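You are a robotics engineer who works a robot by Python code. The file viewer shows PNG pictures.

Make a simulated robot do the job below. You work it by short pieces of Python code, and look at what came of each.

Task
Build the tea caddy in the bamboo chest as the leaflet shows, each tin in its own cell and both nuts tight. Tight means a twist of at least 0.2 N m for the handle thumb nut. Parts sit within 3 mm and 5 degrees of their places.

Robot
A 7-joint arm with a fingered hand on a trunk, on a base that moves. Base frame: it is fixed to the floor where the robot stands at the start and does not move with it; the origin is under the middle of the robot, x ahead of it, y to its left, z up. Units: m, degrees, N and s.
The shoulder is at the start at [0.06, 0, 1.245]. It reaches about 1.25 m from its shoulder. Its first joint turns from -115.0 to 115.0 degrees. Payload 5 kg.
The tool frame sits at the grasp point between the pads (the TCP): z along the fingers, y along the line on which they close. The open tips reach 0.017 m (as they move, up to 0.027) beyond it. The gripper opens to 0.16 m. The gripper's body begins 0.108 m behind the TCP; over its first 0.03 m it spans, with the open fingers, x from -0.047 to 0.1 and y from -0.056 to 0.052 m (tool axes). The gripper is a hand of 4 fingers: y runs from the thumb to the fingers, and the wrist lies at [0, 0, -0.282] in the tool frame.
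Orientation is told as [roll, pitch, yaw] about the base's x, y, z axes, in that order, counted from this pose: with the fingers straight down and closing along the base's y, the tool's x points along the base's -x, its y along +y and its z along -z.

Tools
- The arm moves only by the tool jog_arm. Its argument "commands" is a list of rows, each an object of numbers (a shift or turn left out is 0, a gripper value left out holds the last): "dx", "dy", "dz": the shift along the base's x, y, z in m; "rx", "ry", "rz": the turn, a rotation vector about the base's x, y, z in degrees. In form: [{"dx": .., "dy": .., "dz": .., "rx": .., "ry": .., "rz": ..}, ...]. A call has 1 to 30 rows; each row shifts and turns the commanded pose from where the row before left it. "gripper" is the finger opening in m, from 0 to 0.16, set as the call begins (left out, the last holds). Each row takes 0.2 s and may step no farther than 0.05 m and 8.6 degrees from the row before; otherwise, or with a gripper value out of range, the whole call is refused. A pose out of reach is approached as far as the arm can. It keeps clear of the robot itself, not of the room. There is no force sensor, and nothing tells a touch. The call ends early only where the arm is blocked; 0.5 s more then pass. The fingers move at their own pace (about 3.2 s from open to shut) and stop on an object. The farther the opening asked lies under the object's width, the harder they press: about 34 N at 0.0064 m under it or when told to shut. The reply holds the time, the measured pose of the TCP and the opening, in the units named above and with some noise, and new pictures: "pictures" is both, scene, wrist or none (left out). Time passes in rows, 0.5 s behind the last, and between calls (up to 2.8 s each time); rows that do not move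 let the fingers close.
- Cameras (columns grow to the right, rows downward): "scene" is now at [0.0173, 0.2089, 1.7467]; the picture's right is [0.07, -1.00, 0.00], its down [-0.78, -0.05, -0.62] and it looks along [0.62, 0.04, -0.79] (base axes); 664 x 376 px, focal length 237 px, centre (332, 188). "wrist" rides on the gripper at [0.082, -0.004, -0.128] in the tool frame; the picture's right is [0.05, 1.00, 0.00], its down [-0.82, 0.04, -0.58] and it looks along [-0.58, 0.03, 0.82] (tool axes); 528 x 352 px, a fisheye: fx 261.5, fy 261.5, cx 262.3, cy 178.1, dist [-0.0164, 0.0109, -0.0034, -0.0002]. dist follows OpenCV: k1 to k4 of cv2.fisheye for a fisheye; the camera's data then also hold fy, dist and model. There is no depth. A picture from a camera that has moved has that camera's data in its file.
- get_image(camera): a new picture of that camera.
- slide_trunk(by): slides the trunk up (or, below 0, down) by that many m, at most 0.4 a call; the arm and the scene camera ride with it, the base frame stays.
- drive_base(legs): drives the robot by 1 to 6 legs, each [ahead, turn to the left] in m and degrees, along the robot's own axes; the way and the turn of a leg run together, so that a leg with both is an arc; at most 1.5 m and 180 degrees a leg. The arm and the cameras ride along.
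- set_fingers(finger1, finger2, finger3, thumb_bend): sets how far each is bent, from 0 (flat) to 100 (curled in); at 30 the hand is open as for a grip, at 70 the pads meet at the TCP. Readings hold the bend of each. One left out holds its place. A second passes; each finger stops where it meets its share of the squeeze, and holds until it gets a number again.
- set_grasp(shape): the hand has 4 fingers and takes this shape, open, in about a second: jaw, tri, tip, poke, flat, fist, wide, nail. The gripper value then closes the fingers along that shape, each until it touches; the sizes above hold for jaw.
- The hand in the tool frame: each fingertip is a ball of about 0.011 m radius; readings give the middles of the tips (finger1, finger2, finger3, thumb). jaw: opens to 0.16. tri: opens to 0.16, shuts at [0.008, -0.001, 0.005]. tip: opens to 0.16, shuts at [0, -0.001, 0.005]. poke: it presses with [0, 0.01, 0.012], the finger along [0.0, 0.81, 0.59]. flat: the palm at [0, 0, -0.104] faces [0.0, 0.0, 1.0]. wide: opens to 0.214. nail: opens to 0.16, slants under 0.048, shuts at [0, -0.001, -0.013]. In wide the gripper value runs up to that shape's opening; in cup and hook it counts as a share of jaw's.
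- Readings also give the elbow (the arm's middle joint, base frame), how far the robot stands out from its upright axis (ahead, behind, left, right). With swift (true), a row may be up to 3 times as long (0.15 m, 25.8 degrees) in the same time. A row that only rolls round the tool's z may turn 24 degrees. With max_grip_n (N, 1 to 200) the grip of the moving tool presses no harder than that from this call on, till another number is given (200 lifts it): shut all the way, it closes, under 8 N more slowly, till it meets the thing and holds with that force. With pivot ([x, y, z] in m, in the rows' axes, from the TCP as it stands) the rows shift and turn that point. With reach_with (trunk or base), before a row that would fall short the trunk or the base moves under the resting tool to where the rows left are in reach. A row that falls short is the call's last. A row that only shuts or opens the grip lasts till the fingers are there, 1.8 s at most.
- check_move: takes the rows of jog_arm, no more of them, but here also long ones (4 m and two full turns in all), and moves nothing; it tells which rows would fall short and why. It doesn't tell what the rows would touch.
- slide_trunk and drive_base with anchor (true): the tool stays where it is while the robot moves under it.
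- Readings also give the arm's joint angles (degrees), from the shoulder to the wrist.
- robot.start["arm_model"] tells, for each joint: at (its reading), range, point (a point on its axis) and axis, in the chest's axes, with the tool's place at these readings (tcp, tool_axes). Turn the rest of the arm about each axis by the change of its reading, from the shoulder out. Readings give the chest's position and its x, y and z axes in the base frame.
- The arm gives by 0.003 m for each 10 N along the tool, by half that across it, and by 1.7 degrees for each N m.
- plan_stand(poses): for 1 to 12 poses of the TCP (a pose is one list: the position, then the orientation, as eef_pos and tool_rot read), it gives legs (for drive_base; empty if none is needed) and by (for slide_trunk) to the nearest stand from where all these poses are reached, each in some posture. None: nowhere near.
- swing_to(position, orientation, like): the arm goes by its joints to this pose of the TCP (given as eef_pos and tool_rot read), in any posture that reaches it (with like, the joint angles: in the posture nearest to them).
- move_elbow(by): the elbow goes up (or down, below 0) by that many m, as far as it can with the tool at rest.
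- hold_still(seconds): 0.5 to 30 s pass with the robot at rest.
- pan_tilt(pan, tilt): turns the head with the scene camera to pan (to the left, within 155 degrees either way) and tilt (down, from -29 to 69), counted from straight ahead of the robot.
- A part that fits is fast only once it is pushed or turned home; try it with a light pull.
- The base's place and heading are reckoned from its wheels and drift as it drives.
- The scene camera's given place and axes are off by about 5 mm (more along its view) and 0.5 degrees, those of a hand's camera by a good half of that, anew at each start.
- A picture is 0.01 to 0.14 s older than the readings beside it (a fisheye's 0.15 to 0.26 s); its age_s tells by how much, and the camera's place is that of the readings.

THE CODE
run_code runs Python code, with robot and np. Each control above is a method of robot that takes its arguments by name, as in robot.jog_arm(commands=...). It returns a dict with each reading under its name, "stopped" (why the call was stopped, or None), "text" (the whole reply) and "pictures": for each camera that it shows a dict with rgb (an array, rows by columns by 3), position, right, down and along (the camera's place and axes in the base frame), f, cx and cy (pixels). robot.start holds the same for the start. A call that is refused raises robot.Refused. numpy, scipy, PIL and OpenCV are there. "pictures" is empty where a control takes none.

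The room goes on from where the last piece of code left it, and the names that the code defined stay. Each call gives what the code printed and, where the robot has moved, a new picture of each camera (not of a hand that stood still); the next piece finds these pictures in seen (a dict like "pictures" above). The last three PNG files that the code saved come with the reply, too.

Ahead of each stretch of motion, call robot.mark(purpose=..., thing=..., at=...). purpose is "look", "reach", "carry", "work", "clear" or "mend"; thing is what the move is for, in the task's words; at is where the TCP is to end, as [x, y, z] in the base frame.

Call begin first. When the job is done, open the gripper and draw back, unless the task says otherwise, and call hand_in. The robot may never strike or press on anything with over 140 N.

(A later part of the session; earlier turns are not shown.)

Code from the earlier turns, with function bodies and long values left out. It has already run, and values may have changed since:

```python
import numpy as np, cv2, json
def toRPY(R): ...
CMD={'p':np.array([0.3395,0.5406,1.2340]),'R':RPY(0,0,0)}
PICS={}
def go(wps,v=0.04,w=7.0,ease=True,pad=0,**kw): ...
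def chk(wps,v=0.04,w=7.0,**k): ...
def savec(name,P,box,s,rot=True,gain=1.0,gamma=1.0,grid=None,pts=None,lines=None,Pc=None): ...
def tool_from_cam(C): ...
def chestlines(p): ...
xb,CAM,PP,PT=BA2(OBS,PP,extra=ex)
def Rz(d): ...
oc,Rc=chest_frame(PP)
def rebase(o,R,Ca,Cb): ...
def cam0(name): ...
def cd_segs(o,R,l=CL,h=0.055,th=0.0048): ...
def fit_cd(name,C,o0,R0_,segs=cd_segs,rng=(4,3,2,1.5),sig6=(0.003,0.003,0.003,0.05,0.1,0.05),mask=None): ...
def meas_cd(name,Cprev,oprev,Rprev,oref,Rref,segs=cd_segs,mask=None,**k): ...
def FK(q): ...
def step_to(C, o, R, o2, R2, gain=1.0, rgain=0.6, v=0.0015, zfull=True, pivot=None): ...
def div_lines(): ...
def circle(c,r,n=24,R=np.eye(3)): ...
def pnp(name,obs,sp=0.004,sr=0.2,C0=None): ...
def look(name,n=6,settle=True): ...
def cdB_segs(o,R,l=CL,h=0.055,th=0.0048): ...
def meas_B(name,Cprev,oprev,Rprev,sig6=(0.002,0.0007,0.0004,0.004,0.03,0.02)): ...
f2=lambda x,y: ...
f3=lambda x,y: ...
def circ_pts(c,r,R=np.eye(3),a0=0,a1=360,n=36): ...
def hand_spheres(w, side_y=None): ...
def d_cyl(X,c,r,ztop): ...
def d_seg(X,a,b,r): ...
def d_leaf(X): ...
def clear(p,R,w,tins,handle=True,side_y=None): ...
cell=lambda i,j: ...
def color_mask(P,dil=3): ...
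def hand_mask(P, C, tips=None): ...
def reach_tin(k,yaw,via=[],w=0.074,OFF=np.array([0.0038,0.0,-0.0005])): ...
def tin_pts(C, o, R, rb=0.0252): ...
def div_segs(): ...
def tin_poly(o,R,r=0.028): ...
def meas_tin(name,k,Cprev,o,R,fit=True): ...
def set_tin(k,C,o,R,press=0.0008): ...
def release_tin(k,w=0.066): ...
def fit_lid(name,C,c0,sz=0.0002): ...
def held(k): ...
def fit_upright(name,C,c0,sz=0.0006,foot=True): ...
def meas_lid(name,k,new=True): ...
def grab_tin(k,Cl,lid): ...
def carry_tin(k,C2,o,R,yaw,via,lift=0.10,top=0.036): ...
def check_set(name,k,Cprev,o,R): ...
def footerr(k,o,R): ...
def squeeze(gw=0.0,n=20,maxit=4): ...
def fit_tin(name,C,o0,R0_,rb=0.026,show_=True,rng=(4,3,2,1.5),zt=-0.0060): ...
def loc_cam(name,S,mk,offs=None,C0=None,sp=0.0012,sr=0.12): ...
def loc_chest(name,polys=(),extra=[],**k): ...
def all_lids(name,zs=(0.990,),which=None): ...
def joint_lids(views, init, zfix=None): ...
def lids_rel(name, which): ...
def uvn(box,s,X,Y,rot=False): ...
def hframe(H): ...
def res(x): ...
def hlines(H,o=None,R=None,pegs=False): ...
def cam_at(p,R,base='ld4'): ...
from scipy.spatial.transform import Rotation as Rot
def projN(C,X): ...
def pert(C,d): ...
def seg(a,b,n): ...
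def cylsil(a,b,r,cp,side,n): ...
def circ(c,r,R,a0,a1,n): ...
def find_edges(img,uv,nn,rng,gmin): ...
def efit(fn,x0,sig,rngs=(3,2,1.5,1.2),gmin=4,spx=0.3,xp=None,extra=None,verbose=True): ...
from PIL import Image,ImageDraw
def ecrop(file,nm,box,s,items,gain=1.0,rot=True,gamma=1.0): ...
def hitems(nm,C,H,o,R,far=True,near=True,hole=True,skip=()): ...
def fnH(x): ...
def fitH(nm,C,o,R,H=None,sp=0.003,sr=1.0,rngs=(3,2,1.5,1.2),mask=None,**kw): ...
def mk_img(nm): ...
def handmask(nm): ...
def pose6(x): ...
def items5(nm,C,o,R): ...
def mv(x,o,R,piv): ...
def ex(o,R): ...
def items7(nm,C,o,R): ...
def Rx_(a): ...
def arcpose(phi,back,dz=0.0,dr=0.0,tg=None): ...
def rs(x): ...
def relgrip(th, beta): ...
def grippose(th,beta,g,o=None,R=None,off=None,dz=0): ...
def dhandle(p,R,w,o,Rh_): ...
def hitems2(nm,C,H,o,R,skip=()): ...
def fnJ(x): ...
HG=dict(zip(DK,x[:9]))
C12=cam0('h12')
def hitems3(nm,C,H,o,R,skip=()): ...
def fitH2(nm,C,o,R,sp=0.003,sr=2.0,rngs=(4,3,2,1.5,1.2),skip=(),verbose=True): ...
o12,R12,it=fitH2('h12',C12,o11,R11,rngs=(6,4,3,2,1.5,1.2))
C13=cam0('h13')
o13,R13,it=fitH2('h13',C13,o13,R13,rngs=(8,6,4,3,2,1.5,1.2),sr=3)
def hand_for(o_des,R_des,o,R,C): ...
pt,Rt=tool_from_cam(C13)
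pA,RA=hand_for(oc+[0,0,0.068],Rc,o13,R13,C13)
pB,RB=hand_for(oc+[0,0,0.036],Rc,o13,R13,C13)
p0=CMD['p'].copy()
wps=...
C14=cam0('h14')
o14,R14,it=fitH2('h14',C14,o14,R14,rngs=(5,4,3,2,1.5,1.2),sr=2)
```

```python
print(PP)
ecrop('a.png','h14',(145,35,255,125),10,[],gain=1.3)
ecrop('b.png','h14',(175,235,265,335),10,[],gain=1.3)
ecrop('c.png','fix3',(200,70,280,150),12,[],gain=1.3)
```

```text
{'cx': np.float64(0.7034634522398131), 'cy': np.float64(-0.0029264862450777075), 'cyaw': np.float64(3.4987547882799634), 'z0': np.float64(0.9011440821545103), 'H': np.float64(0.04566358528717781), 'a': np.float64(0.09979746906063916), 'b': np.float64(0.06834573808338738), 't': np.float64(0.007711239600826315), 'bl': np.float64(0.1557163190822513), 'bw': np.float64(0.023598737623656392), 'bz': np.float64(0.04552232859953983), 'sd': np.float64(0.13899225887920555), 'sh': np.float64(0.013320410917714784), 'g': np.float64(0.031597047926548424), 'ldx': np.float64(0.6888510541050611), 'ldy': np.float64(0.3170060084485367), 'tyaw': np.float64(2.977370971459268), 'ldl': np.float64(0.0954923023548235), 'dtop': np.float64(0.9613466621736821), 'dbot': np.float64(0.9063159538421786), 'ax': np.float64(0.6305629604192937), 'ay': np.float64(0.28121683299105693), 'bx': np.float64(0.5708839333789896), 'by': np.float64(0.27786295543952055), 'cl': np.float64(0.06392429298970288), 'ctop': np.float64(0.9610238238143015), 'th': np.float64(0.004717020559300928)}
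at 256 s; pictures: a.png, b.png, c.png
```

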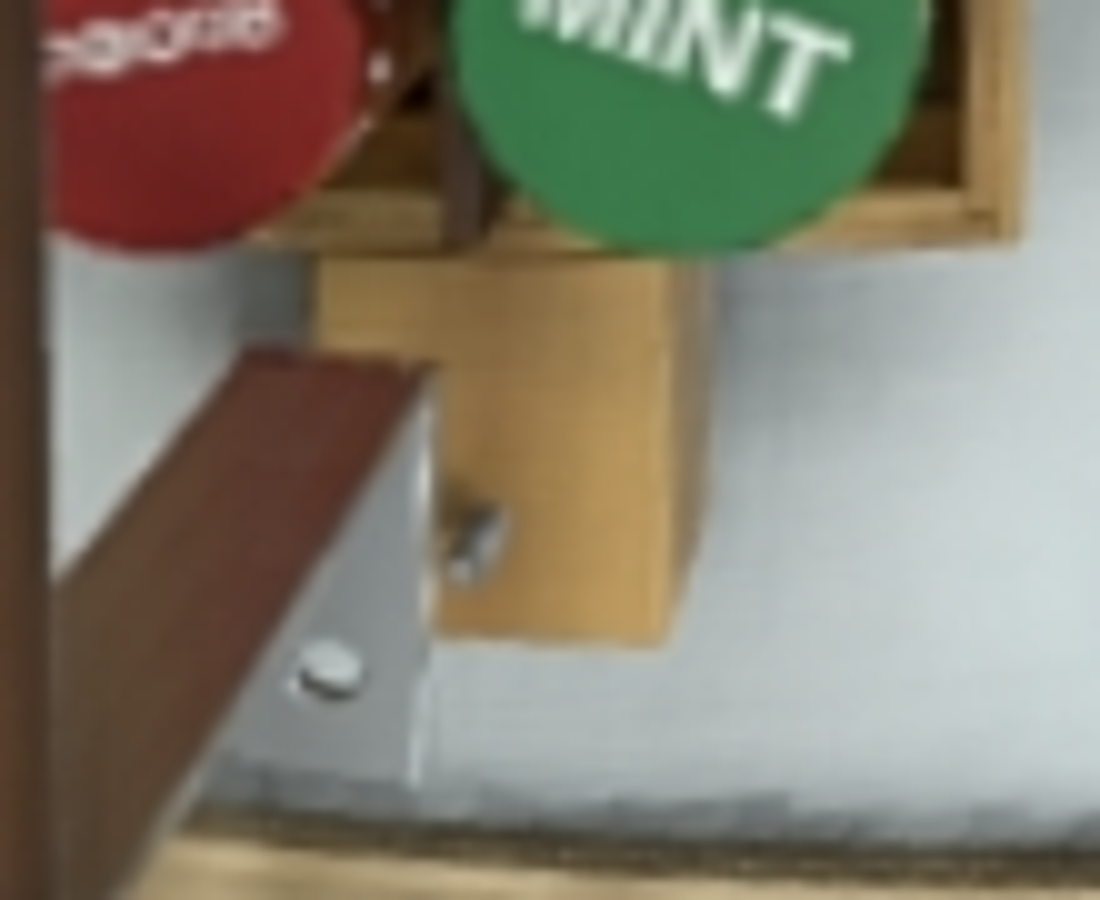

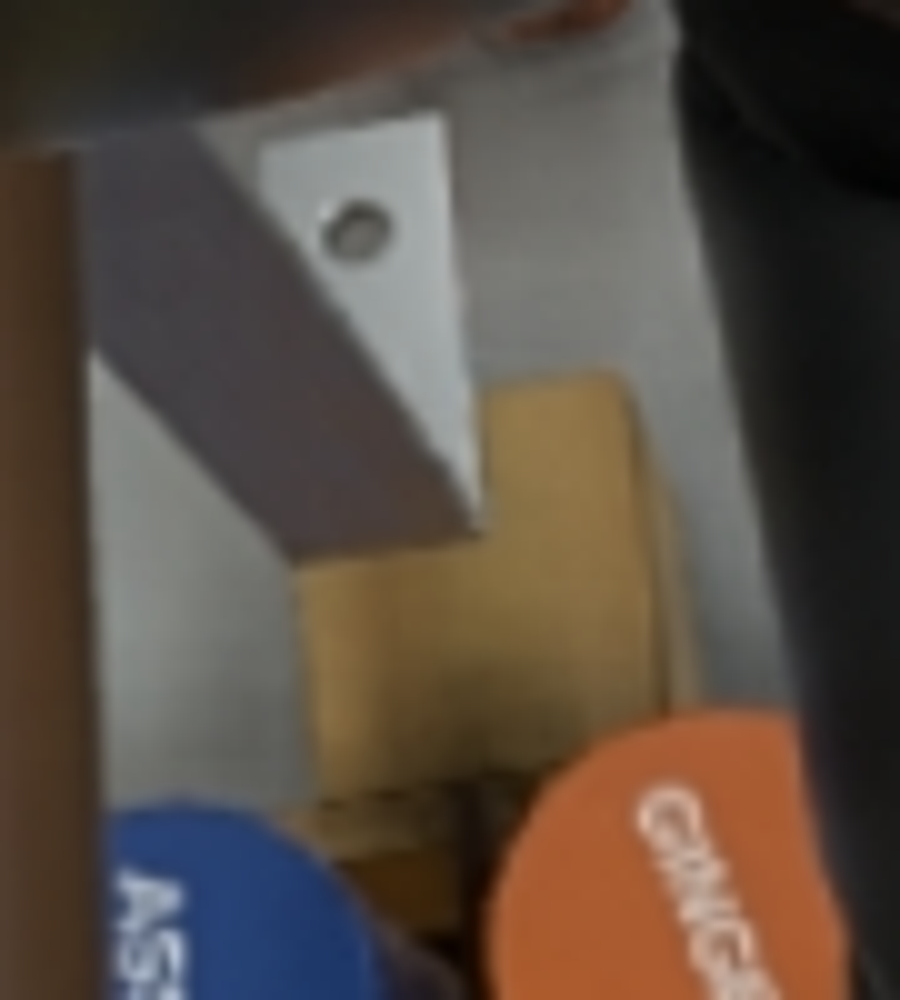

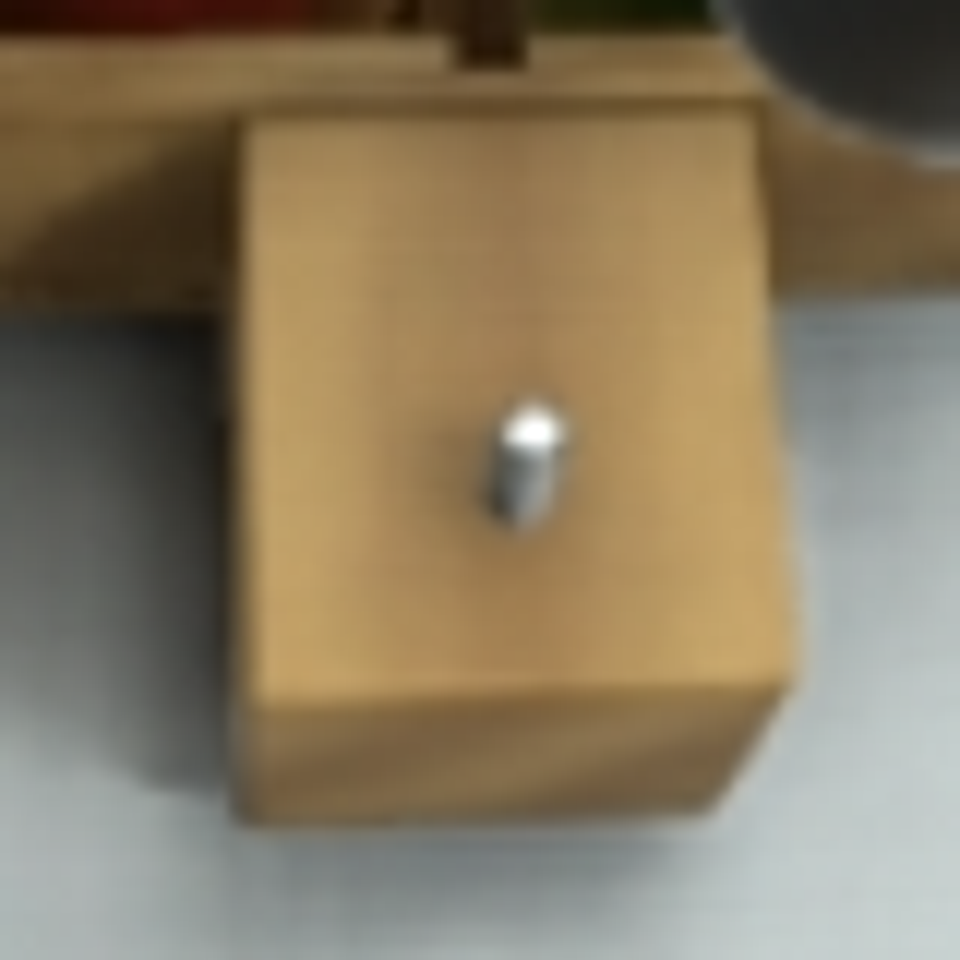

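```python
CK=['a','b','t','H','bl','bw','bz','sd','sh','sr']
CG={k:float(PP[k]) for k in CK if k in PP};CG.update(sh=0.016,sr=0.0026)
oC=np.array([PP['cx'],PP['cy'],PP['z0']]);RC=Rz(PP['cyaw'])
def hit_box(O,X,lo,hi):
    d=X-O;inv=1/np.where(np.abs(d)<1e-12,1e-12,d);t1=(np.array(lo)-O)*inv;t2=(np.array(hi)-O)*inv
    tn=np.minimum(t1,t2).max(1);tf=np.maximum(t1,t2).min(1)
    return (tn<tf)&(tf>0)&(tn<1-0.0025/np.linalg.norm(d,axis=1))
def hit_cyl(O,X,c,r,z0,z1):
    out=np.zeros(len(X),bool)
    for z in np.linspace(z0,z1,12):
        tt=(z-O[2])/(X[:,2]-O[2]);P=O+tt[:,None]*(X-O)
        out|=(tt<1)&(np.hypot(P[:,0]-c[0],P[:,1]-c[1])<r)
    return out
def hit_sph(O,X,S,r):
    d=X-O;L=np.linalg.norm(d,axis=1);d=d/L[:,None];v=S-O;tt=d@v.T
    return (((v**2).sum(1)[None]-tt**2<(r**2)[None])&(tt>0)&(tt<L[:,None])).any(1)
def chest_edges(G,cp):
    a,b,t,H,bl,bw,bz=[G[k] for k in CK[:7]];E={}
    for sg,k in((1,'L'),(-1,'R')):
        for sx,kk in((1,'+'),(-1,'-')):
            E[k+'b'+kk]=seg((sx*bw,sg*(a+0.003),bz),(sx*bw,sg*(bl-0.002),bz),16)
            E[k+'o'+kk]=seg((sx*(bw+0.003),sg*a,H),(sx*(b-0.002),sg*a,H),10)
            E[k+'i'+kk]=seg((sx*0.006,sg*(a-t),H),(sx*(b-t-0.002),sg*(a-t),H),10)
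        E[k+'be']=seg((-bw+0.002,sg*bl,bz),(bw-0.002,sg*bl,bz),14)
    for sx,kk in((1,'+'),(-1,'-')):
        E['o'+kk]=seg((sx*b,-a+0.002,H),(sx*b,a-0.002,H),40)
        E['i'+kk]=seg((sx*(b-t),-a+t+0.002,H),(sx*(b-t),a-t-0.002,H),40)
    return E
TINS_LOC=[np.array([sx*0.0315,sy*0.0632]) for sx in(1,-1) for sy in(1,0,-1)]
def chest_vis(nm,C,G,tins=None,handle=None,marg=0.002):
    cp=RC.T@(C['position']-oC);E=chest_edges(G,cp);pt,Rt=tool_from_cam(C);rd=PICS[nm]['reading']
    tips=np.array(rd['fingertips']);w=max(0.0,(tips[1,1]-tips[3,1])-0.024)
    S,r=hand_spheres(w);S=(pt+S@Rt.T-oC)@RC;ok=np.linalg.norm(S-cp,axis=1)>r+0.012;S=S[ok];r=r[ok]+0.003
    keep={}
    for k,(X,T) in E.items():
        h=hit_sph(cp,X,S,r)
        h|=hit_box(cp,X,(-0.003-marg,-0.097,0),(0.003+marg,0.097,0.061+marg))
        for y in(-0.0316,0.0316): h|=hit_box(cp,X,(-0.065,y-0.003-marg,0),(0.065,y+0.003+marg,0.061+marg))
        for c in (TINS_LOC if tins is None else tins): h|=hit_cyl(cp,X,c,0.0265+marg,0.046,0.0895)
        if handle is not None:
            o,R=handle;O2=R.T@(C['position']-o);X2=(oC+X@RC.T-o)@R;Hh=HG;m=marg*0.75
            for sg in(1,-1):
                ys=sorted([sg*(Hh['Lu']-Hh['t']-m),sg*(Hh['Lu']+m)]);h|=hit_box(O2,X2,(-Hh['hw']-m,ys[0],0),(Hh['hw']+m,ys[1],0.128))
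                ys=sorted([sg*(Hh['Lu']-Hh['t']-m),sg*(Hh['Lf']+m)]);h|=hit_box(O2,X2,(-Hh['hw']-m,ys[0],0),(Hh['hw']+m,ys[1],0.003))
            h|=hit_box(O2,X2,(-0.009,-0.1,Hh['Hb']-0.009),(0.009,0.1,Hh['Hb']+0.009))
        uv=projN(C,oC+X@RC.T);h|=(uv[:,1]>312)|(uv[:,1]<3)|(np.hypot(uv[:,0]-262,uv[:,1]-178)>262)
        keep[k]=~h
    return keep
def chest_items(nm,C,G,keep):
    E=chest_edges(G,None)
    return [(nm,C,oC+X[keep[k]]@RC.T,T[keep[k]]@RC.T,k) for k,(X,T) in E.items() if keep[k].sum()>=2]
V=['fix3','fix1','orange5','purple5','green5','blue5','yellow5','red5','h14']
CV={n:cam0(n) for n in V}
KP={n:chest_vis(n,CV[n],CG,handle=(o14,R14) if n=='h14' else None) for n in V}
def fnC(x):
    G=dict(zip(CK[:7],x[:7]));it=[]
    for i,n in enumerate(V): it+=chest_items(n,pert(CV[n],x[7+6*i:13+6*i]),G,KP[n])
    return it
x0=np.r_[[CG[k] for k in CK[:7]],np.zeros(6*len(V))]
x,sd,M=efit(fnC,x0,[0.001,0.001,0.0005,0.0001,0.001,0.001,0.002]+([0.0015]*3+[0.15]*3)*len(V),rngs=(3,2.5,2,1.5,1.2),verbose=False)
print({k:(round(float(v),4),round(float(s),4)) for k,v,s in zip(CK,x[:7],sd)})
print(np.round(x[7:].reshape(-1,6)*[1e3,1e3,1e3,1,1,1],2))
xC=x.copy();CVf={n:pert(CV[n],x[7+6*i:13+6*i]) for i,n in enumerate(V)}
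def resid(items,M):
    return {(nm,lab):(int(ok.sum()),round(float(np.median(((projN(C,X)-e)*nn).sum(1)[ok])),2)) for (nm,C,X,T,lab),(e,nn,ok) in zip(items,M) if ok.any()}
rr=resid(fnC(x),M)
for n in V: print(n,{k[1]:v for k,v in rr.items() if k[0]==n})
ecrop('a.png','h14',(145,35,255,125),10,fnC(x),gain=1.3)
ecrop('b.png','h14',(175,235,265,335),10,fnC(x),gain=1.3)
ecrop('c.png','fix3',(170,70,310,170),8,fnC(x),gain=1.3)
```

```text
{'a': (0.1002, 0.0002), 'b': (0.0687, 0.0001), 't': (0.0079, 0.0), 'H': (0.0457, 0.0001), 'bl': (0.1559, 0.0003), 'bw': (0.0234, 0.0001), 'bz': (0.046, 0.0002)}
[[ 0.59 -0.2  -0.71 -0.11 -0.17 -0.09]
 [-0.87 -0.3  -2.09 -0.21 -0.17  0.28]
 [-0.02  0.14  0.15  0.05  0.11  0.08]
 [-1.    1.38  0.28  0.11 -0.15  0.17]
 [ 0.16 -3.22 -0.2  -0.    0.13 -0.16]
 [ 1.58 -1.51 -0.25 -0.12  0.04 -0.09]
 [ 0.53 -2.11  0.71 -0.15 -0.01 -0.09]
 [ 0.74 -2.03  0.06 -0.14 -0.02  0.  ]
 [ 1.08 -2.47  2.91 -0.11 -0.06 -0.09]]
fix3 {'Lb+': (16, -0.13), 'Lo+': (9, 0.2), 'Li+': (10, -0.03), 'Lb-': (16, 0.11), 'Li-': (3, -0.15), 'Lbe': (14, -0.14), 'Rbe': (12, -0.01), 'o+': (39, -0.03), 'i+': (9, 0.03), 'o-': (4, -0.04)}
fix1 {'Lb+': (16, -0.52), 'Lo+': (7, -0.25), 'Li+': (10, 0.25), 'Lb-': (10, 0.24), 'Lbe': (14, -0.09), 'Rbe': (2, -0.05), 'o+': (19, 0.11), 'i+': (6, 0.01)}
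orange5 {'Rb+': (10, -0.15), 'Ro+': (3, -0.66), 'Ri+': (9, -0.33), 'Rb-': (16, -0.02), 'Ro-': (1, -1.57), 'Ri-': (8, -0.15), 'o+': (38, -0.02), 'i+': (11, 0.43), 'o-': (7, -0.08), 'i-': (3, 0.29)}
purple5 {'Lb+': (7, -0.96), 'Rb-': (13, -0.02), 'Ri-': (3, 0.01), 'o+': (25, 0.18), 'i+': (6, -0.53), 'o-': (4, 0.11), 'i-': (2, 0.74)}
green5 {'Lb+': (15, 0.2), 'Lo+': (4, -0.02), 'Lb-': (5, -0.27), 'Li-': (2, -0.93), 'Lbe': (14, -0.07), 'Rb-': (13, -0.05), 'o+': (9, -0.39), 'i+': (3, -0.81), 'o-': (2, -0.48)}
blue5 {'Rb+': (11, -0.09), 'Ro+': (2, -0.13), 'Rb-': (16, 0.06), 'Rbe': (14, 0.05), 'o+': (24, -0.28), 'i+': (23, 0.16), 'o-': (3, -0.01)}
yellow5 {'Lb+': (2, -0.11), 'Lo+': (4, -0.36), 'Li+': (4, 0.25), 'Lb-': (13, -0.0), 'Lo-': (10, -0.01), 'Li-': (4, -0.12), 'Rb+': (5, -0.2), 'Rb-': (11, 0.1), 'Rbe': (14, 0.02), 'o+': (26, -0.24), 'i+': (25, 0.35), 'o-': (3, 0.19)}
red5 {'Lb+': (16, 0.09), 'Lo+': (9, -0.28), 'Li+': (10, 0.11), 'Lb-': (16, -0.15), 'Lo-': (10, 0.57), 'Li-': (9, -0.03), 'Lbe': (14, 0.28), 'Rb-': (6, -0.09), 'Rbe': (14, 0.03), 'o+': (18, 0.04), 'i+': (15, 0.04), 'o-': (6, -0.05), 'i-': (2, 0.24)}
h14 {'Lb+': (4, -0.02), 'Li+': (2, -0.05), 'Lb-': (15, 0.14), 'Lo-': (5, 0.0), 'Lbe': (9, 0.02), 'Rb+': (9, 0.05), 'Rb-': (3, -0.86), 'o-': (18, -0.15), 'i-': (14, -0.01)}
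at 256 s; pictures: a.png, b.png, c.png
```

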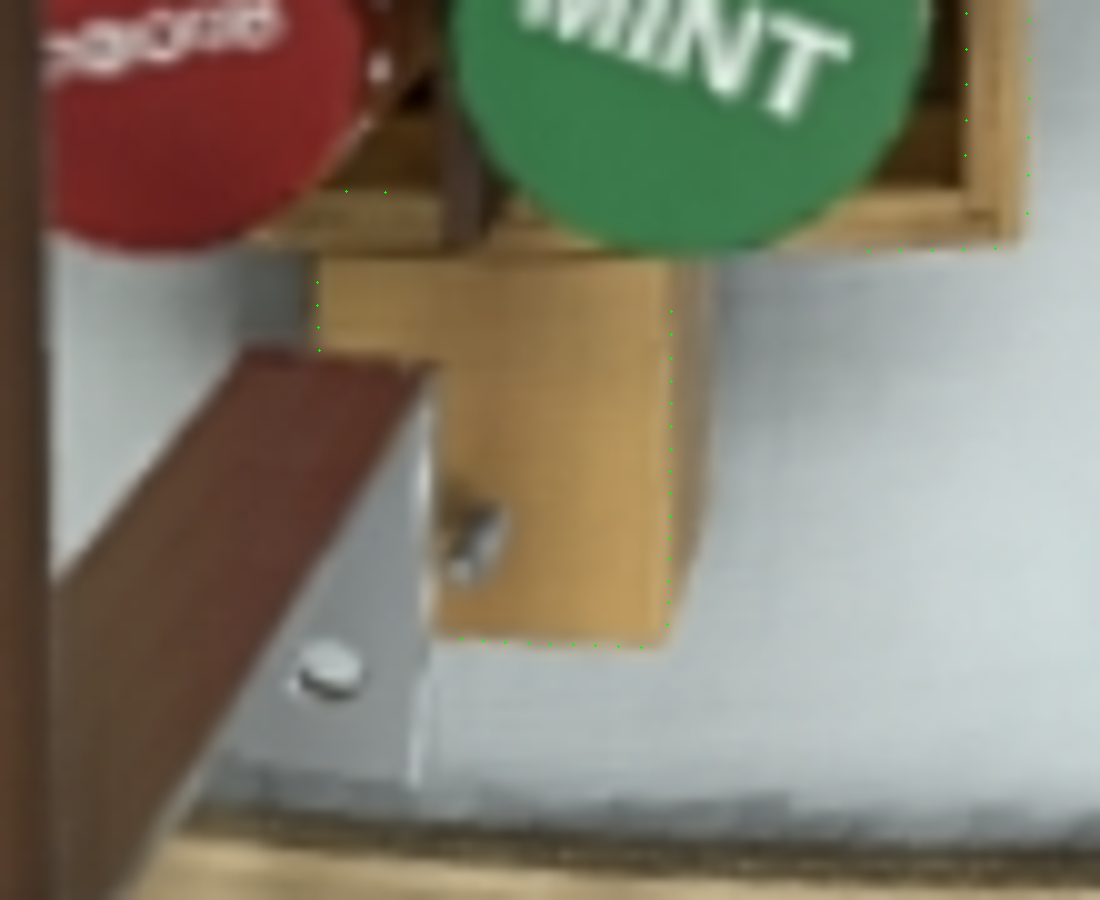

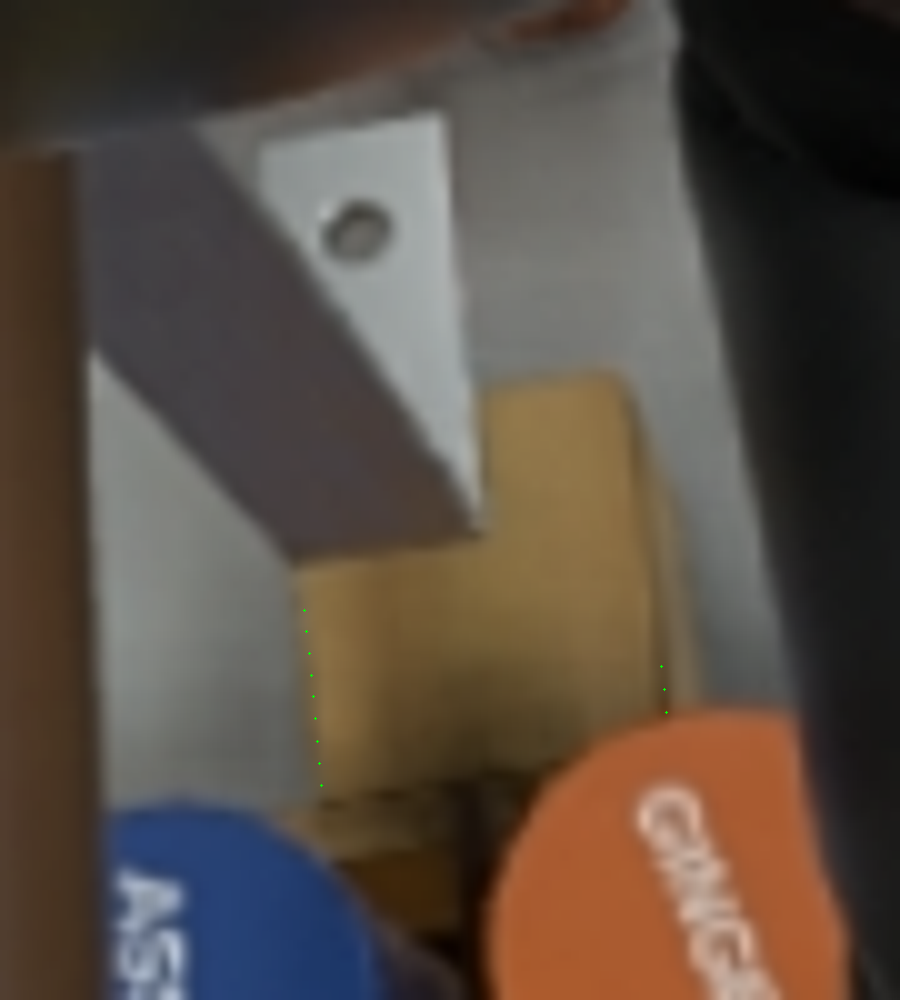

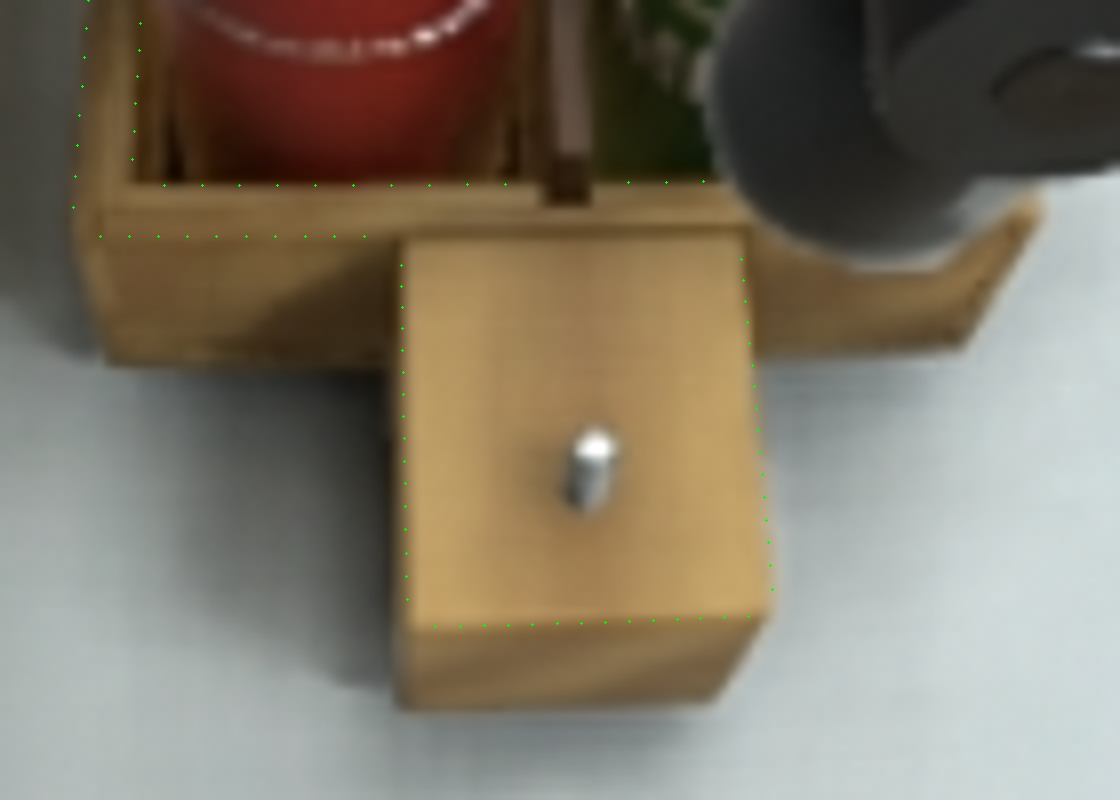

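```python
CG.update(dict(zip(CK[:7],map(float,xC[:7]))))
def stud_items(nm,C,G,sg):
    cp=RC.T@(C['position']-oC);c=np.array([0,sg*G['sd'],G['bz']]);it=[]
    for X,T in[circ(c,G['sr'],np.eye(3),0,360,16),circ(c+[0,0,G['sh']],G['sr']*0.8,np.eye(3),0,360,16),cylsil(c,c+[0,0,G['sh']],G['sr'],cp,1,6),cylsil(c,c+[0,0,G['sh']],G['sr'],cp,-1,6)]:
        it.append((nm,C,oC+X@RC.T,T@RC.T,'s'))
    return it
def mosaic(file,specs,hs=14,s=12,ncol=4,gain=1.3):
    tiles=[]
    for nm,C,X,it in specs:
        u,v=np.round(projN(C,X)[0]).astype(int);ecrop('t.png',nm,(u-hs,v-hs,u+hs,v+hs),s,it,gain=gain);I=Image.open('t.png').copy();ImageDraw.Draw(I).text((3,3),nm,fill=(255,0,0));tiles.append(I)
    W=2*hs*s;M_=Image.new('RGB',(W*ncol,W*((len(tiles)+ncol-1)//ncol)))
    for i,I in enumerate(tiles):M_.paste(I,(W*(i%ncol),W*(i//ncol)))
    import os;os.remove('t.png');M_.save(file)
sp=[]
for n,sg in[('fix3',1),('fix1',1),('h14',1),('red5',1),('green5',1),('yellow5',1),('fix3',-1),('blue5',-1),('yellow5',-1),('red5',-1),('orange5',-1),('purple5',-1)]:
    sp.append((n,CVf[n],oC+RC@np.array([0,sg*CG['sd'],CG['bz']+0.008]),stud_items(n,CVf[n],CG,sg)))
mosaic('a.png',sp)
```

```text
at 256 s; pictures: a.png
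```

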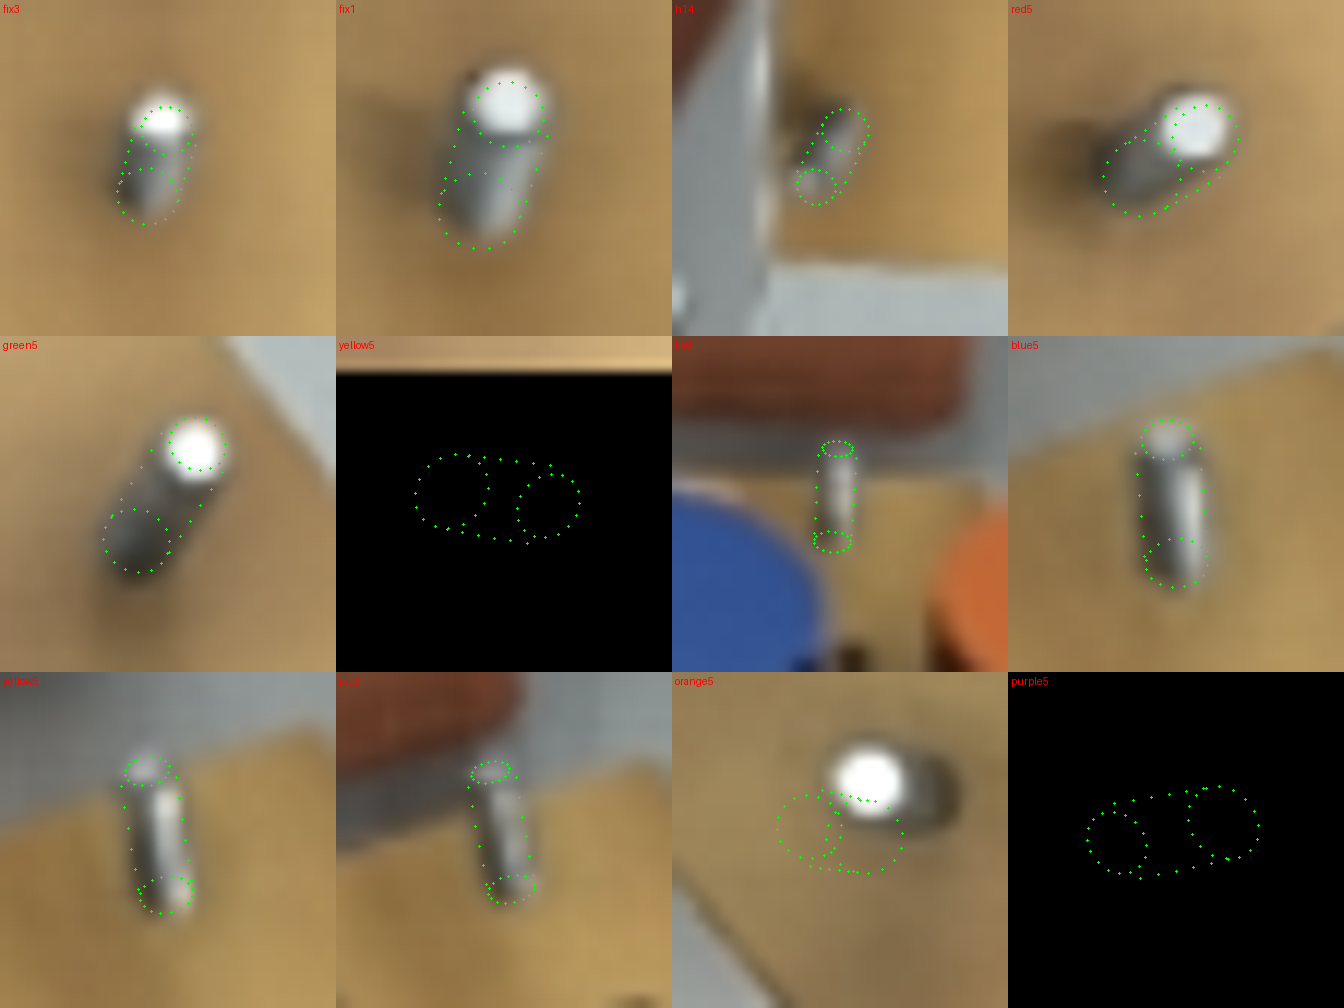

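```python
from matplotlib.path import Path as MPath
```

```text
Traceback (most recent call last):
  File "code116", line 1, in <module>
    from matplotlib.path import Path as MPath
ModuleNotFoundError: No module named 'matplotlib'
at 256 s; pictures: none, as the robot has not moved
```

```python
import cv2
CG['sd']=0.1388;CG['sr']=0.0029;CG['sh']=0.016
k_=CG['sd']/HG['Lh']
HG={k:float(v*k_) for k,v in HG.items()}
THUMB=np.array([(255,138),(235,134),(188,143),(163,168),(118,178),(103,210),(98,330),(202,330),(186,242),(208,218),(238,202),(257,167)],np.float32)
def inpoly(uv,P): return np.array([cv2.pointPolygonTest(P,(float(u),float(v)),False)>=0 for u,v in uv])
def chest_vis2(nm,C,G,handle):
    global hit_sph
    hs_=hit_sph;hit_sph=lambda O,X,S,r:np.zeros(len(X),bool)
    try: kp=chest_vis(nm,C,G,handle=handle)
    finally: hit_sph=hs_
    E=chest_edges(G,None)
    for k in kp:
        uv=projN(C,oC+E[k][0]@RC.T);kp[k]&=~inpoly(uv,THUMB)&(uv[:,0]<247)
    return kp
def meas(nm,o,R,Cprev,dprev,rngs=(5,4,3,2,1.5,1.2),verbose=True):
    C=cam0(nm);o,R=rebase(o,R,Cprev,C)
    o,R,it=fitH2(nm,C,o,R,rngs=rngs,verbose=verbose)
    # handle in the corrected camera frame
    Cg=pert(C,dprev);kp=chest_vis2(nm,Cg,CG,rebase(o,R,C,Cg))
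    x,sd,M=efit(lambda x:chest_items(nm,pert(C,x),CG,kp),dprev,[0.0015]*3+[0.15]*3,rngs=(2.5,2,1.5,1.2),verbose=verbose)
    Cc=pert(C,x);o2,R2=rebase(o,R,C,Cc)
    print('cam corr',np.round(x*[1e3,1e3,1e3,1,1,1],2))
    offs=[RC.T@(o2+R2@np.array([0,sg*HG['Lh'],0])-oC)-np.array([0,sg*CG['sd'],CG['bz']]) for sg in(1,-1)]
    print('near',np.round(offs[0]*1000,2),'far',np.round(offs[1]*1000,2),'roll',round(Rot.from_matrix(RC.T@R2).as_euler('ZXY',degrees=True)[2],2))
    items=it+chest_items(nm,Cc,CG,kp)
    return dict(nm=nm,C=C,Cc=Cc,o=o,R=R,oc=o2,Rc=R2,d=x,offs=offs,items=items)
m14=meas('h14',o14,R14,C14,xC[-6:])
ecrop('a.png','h14',(145,35,255,125),10,m14['items'],gain=1.3)
ecrop('b.png','h14',(175,235,265,335),10,m14['items'],gain=1.3)
```

```text
h14/nf- 12/12 0.13~0.80 | h14/nfe 8/8 0.04~0.13 | h14/nhole 16/16 -0.08~0.37 | h14/nub 8/8 0.11~0.17 | h14/nu+ 10/10 0.42~0.04 | h14/nu- 12/12 -1.13~0.22 | h14/ff- 12/12 0.35~0.25 | h14/fhole 16/16 -0.17~0.15 | h14/fub 8/8 -0.13~0.09 | h14/fu+ 10/10 -0.25~0.07 | h14/fu- 12/12 0.11~0.08 | h14/b1 24/24 0.10~0.16 | h14/b2 33/35 -0.07~0.36 | h14/nt 8/8 0.13~0.10
dx [-0.03  0.11  0.35] [-0.04 -0.01 -0.06] sd [0.05 0.17 0.11] [0.06 0.04 0.03]
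euler zxy [ 0.94 -1.81 -0.55] pinch [0.0004 0.0129 0.0007] bar in tool [ 0.799 -0.069  0.598]
h14/Lb+ 3/3 0.29~0.13 | h14/Li+ 2/2 0.10~0.05 | h14/Lb- 15/15 0.20~0.39 | h14/Lo- 5/5 -0.18~0.22 | h14/Lbe 9/9 0.02~0.14 | h14/Rb+ 10/10 -0.39~0.44 | h14/Rb- 14/15 0.07~0.52 | h14/Rbe 5/5 -0.46~0.19 | h14/o- 17/17 -0.21~0.20 | h14/i- 14/14 -0.01~0.13
cam corr [ 0.85 -2.62  1.09  0.05 -0.09 -0.15]
near [ 7.   -6.56 56.87] far [-6.11 -6.12 65.4 ] roll -0.64
at 256 s; pictures: a.png, b.png
```

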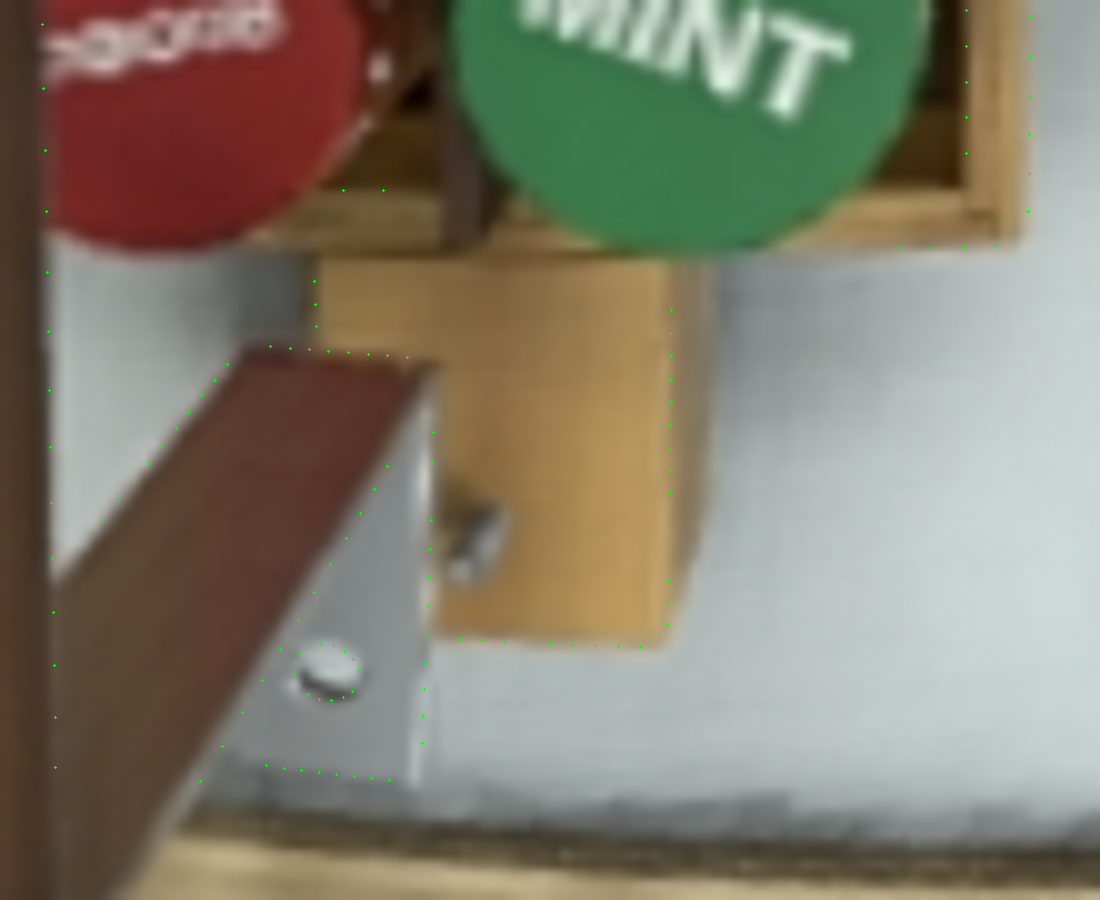

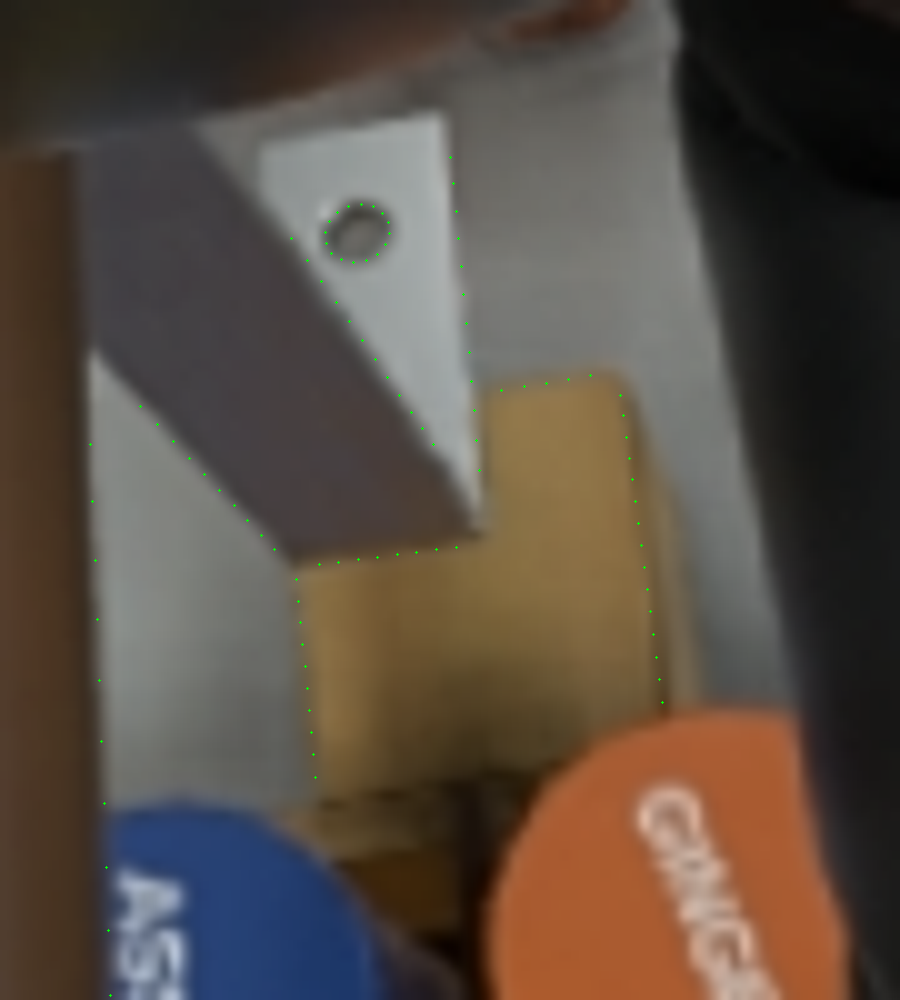

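```python
def cmd_for(m,h,dxy=(0,0),pitch=0.0,keep_roll=False,rg=1.0):
    Rd=RC@Rx_(pitch)
    if keep_roll: Rd=Rd@Rot.from_euler('Y',Rot.from_matrix(RC.T@m['Rc']).as_euler('ZXY')[2]).as_matrix()
    od=oC+RC@np.array([dxy[0],dxy[1],CG['bz']+h])
    pt,Rt=tool_from_cam(m['Cc']);Q=Rd@m['Rc'].T
    Q=Rot.from_rotvec(Rot.from_matrix(Q).as_rotvec()*rg).as_matrix()
    pt2=od+Q@(pt-m['oc'])
    return CMD['p']+(pt2-pt),Q@CMD['R']
p1,R1=cmd_for(m14,0.045);p2,R2=cmd_for(m14,0.023)
print(CMD['p'],p1,p2)
robot.mark(purpose='carry',thing='handle',at=(p2+[0,0,-0.023]).tolist())
r=go([(p1,R1),(p2,R2)],v=0.007,w=1.0)
look('h15')
m15=meas('h15',m14['o'],m14['R'],m14['C'],m14['d'])
print(PICS['h15']['reading']['fingertips'])
ecrop('a.png','h15',(165,25,265,115),10,m15['items'],gain=1.3)
ecrop('b.png','h15',(180,245,270,335),10,m15['items'],gain=1.3)
```

```text
[0.6989 0.0059 1.1294] [0.6991 0.0085 1.1136] [0.6991 0.0085 1.0916]
t 258.2 pos [0.699, 0.0113, 1.0923] rot [25.8, 35.2, -75.2] w 0.0091 | err mm [-0.1  2.8  0.7] | q [66.2, 54.9, 69.0, 116.0, -17.3, 27.7, -6.4] | stopped None
h15/nf- 12/12 0.15~0.30 | h15/nfe 8/8 0.25~0.11 | h15/nhole 16/16 0.02~0.34 | h15/nub 8/8 0.15~0.18 | h15/nu+ 9/10 0.21~0.53 | h15/nu- 9/12 -1.30~0.18 | h15/ff- 12/12 0.29~0.29 | h15/fhole 16/16 0.02~0.21 | h15/fub 8/8 -0.18~0.15 | h15/fu+ 10/10 -0.32~0.55 | h15/fu- 12/12 0.12~0.20 | h15/b1 25/25 0.18~0.15 | h15/b2 33/34 -0.09~0.46 | h15/nt 8/8 0.15~0.07
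dx [ 0.28 -0.29  0.33] [-0.21  0.88  1.23] sd [0.05 0.17 0.11] [0.06 0.04 0.03]
euler zxy [ 4.61 -0.47  0.87] pinch [0.0001 0.0132 0.0004] bar in tool [ 0.801 -0.09   0.592]
h15/Lb+ 4/4 0.20~0.03 | h15/Lb- 13/14 -0.24~0.11 | h15/Lo- 4/4 0.05~0.24 | h15/Lbe 4/4 0.04~0.11 | h15/Rb+ 2/3 0.88~0.80 | h15/Rb- 13/13 -0.14~0.27 | h15/o- 17/17 -0.06~0.22 | h15/i- 13/13 0.22~0.29
cam corr [ 0.67 -1.84  0.33 -0.04 -0.08  0.59]
near [-4.41 -0.4  21.93] far [ 3.81 -0.27 24.44] roll 0.79
[[0.0297, 0.0065, 0.0072], [-0.0001, 0.016, 0.0059], [-0.0301, 0.0072, 0.0041], [-0.0001, -0.0201, 0.0038]]
at 259 s; pictures: scene, wrist, a.png, b.png
```

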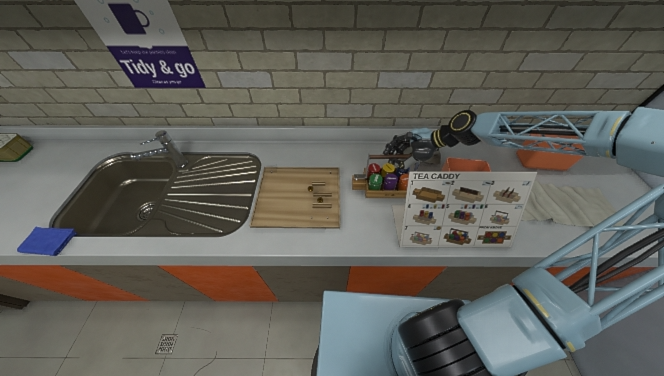

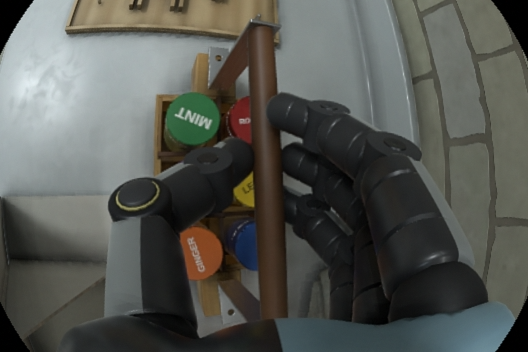

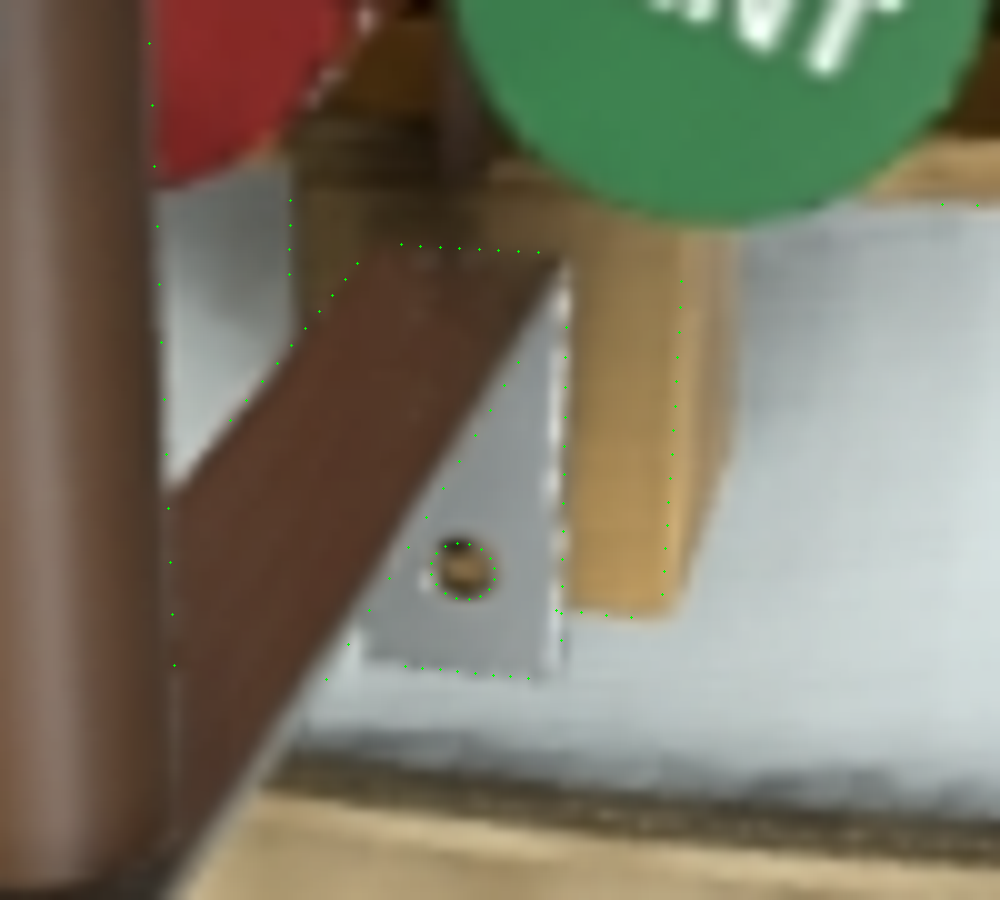

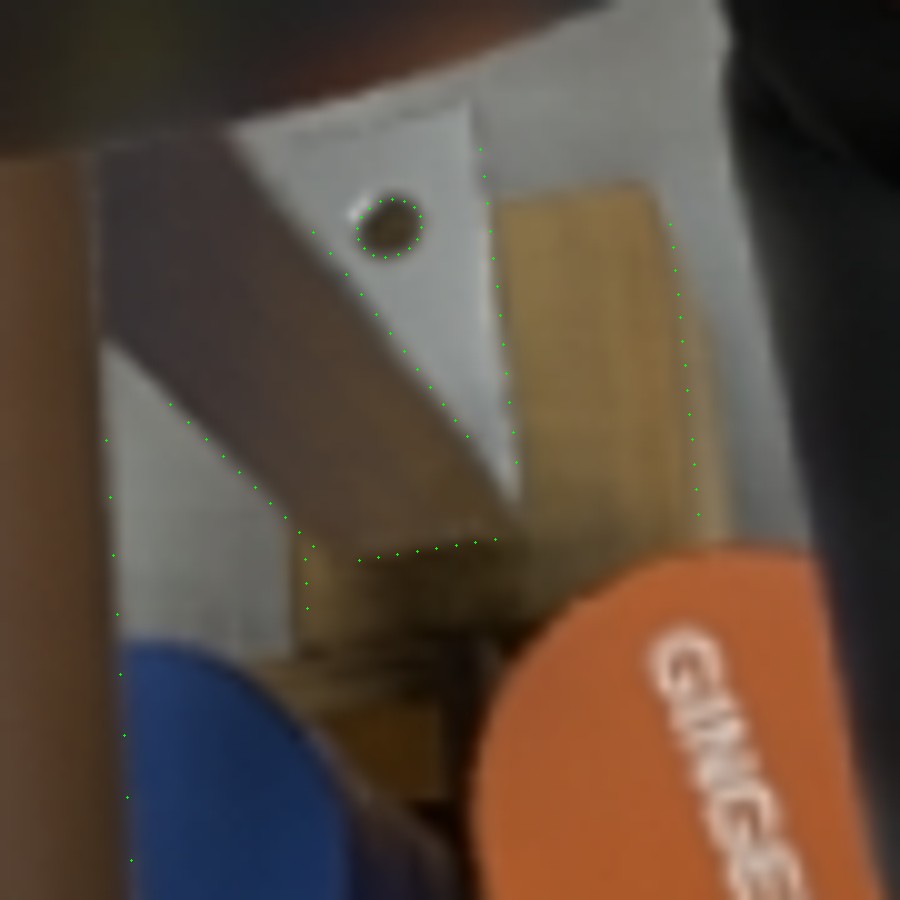

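```python
o_,R_,Cp=m15['o'],m15['R'],m15['C']
for i in range(3):
    robot.hold_still(seconds=0.5)
    look('h15_%d'%i,n=4,settle=False);C=cam0('h15_%d'%i)
    o_,R_=rebase(o_,R_,Cp,C);o_,R_,it=fitH2('h15_%d'%i,C,o_,R_,verbose=False,rngs=(3,2,1.5,1.2));Cp=C
    print(PICS['h15_%d'%i]['reading']['time'],PICS['h15_%d'%i]['reading']['fingertips'])
```

```text
dx [-0.03 -0.02  0.05] [0.   0.02 0.  ] sd [0.05 0.17 0.11] [0.06 0.04 0.03]
euler zxy [ 4.6  -0.47  0.88] pinch [0.0001 0.0132 0.0004] bar in tool [ 0.801 -0.09   0.592]
258.8 [[0.0297, 0.0065, 0.0072], [-0.0001, 0.016, 0.0059], [-0.0301, 0.0072, 0.0041], [-0.0001, -0.0201, 0.0038]]
dx [ 0.02  0.03 -0.03] [-0.02  0.   -0.02] sd [0.05 0.17 0.11] [0.06 0.04 0.03]
euler zxy [ 4.59 -0.49  0.89] pinch [0.0001 0.0132 0.0004] bar in tool [ 0.8   -0.09   0.593]
258.8 [[0.0297, 0.0065, 0.0072], [-0.0001, 0.016, 0.0059], [-0.0301, 0.0072, 0.0041], [-0.0001, -0.0201, 0.0038]]
dx [ 0.01 -0.   -0.01] [ 0.01 -0.    0.  ] sd [0.05 0.17 0.11] [0.06 0.04 0.03]
euler zxy [ 4.59 -0.48  0.88] pinch [0.0001 0.0132 0.0004] bar in tool [ 0.8   -0.09   0.593]
258.8 [[0.0297, 0.0065, 0.0072], [-0.0001, 0.016, 0.0059], [-0.0301, 0.0072, 0.0041], [-0.0001, -0.0201, 0.0038]]
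at 260 s; pictures: scene, wrist
```

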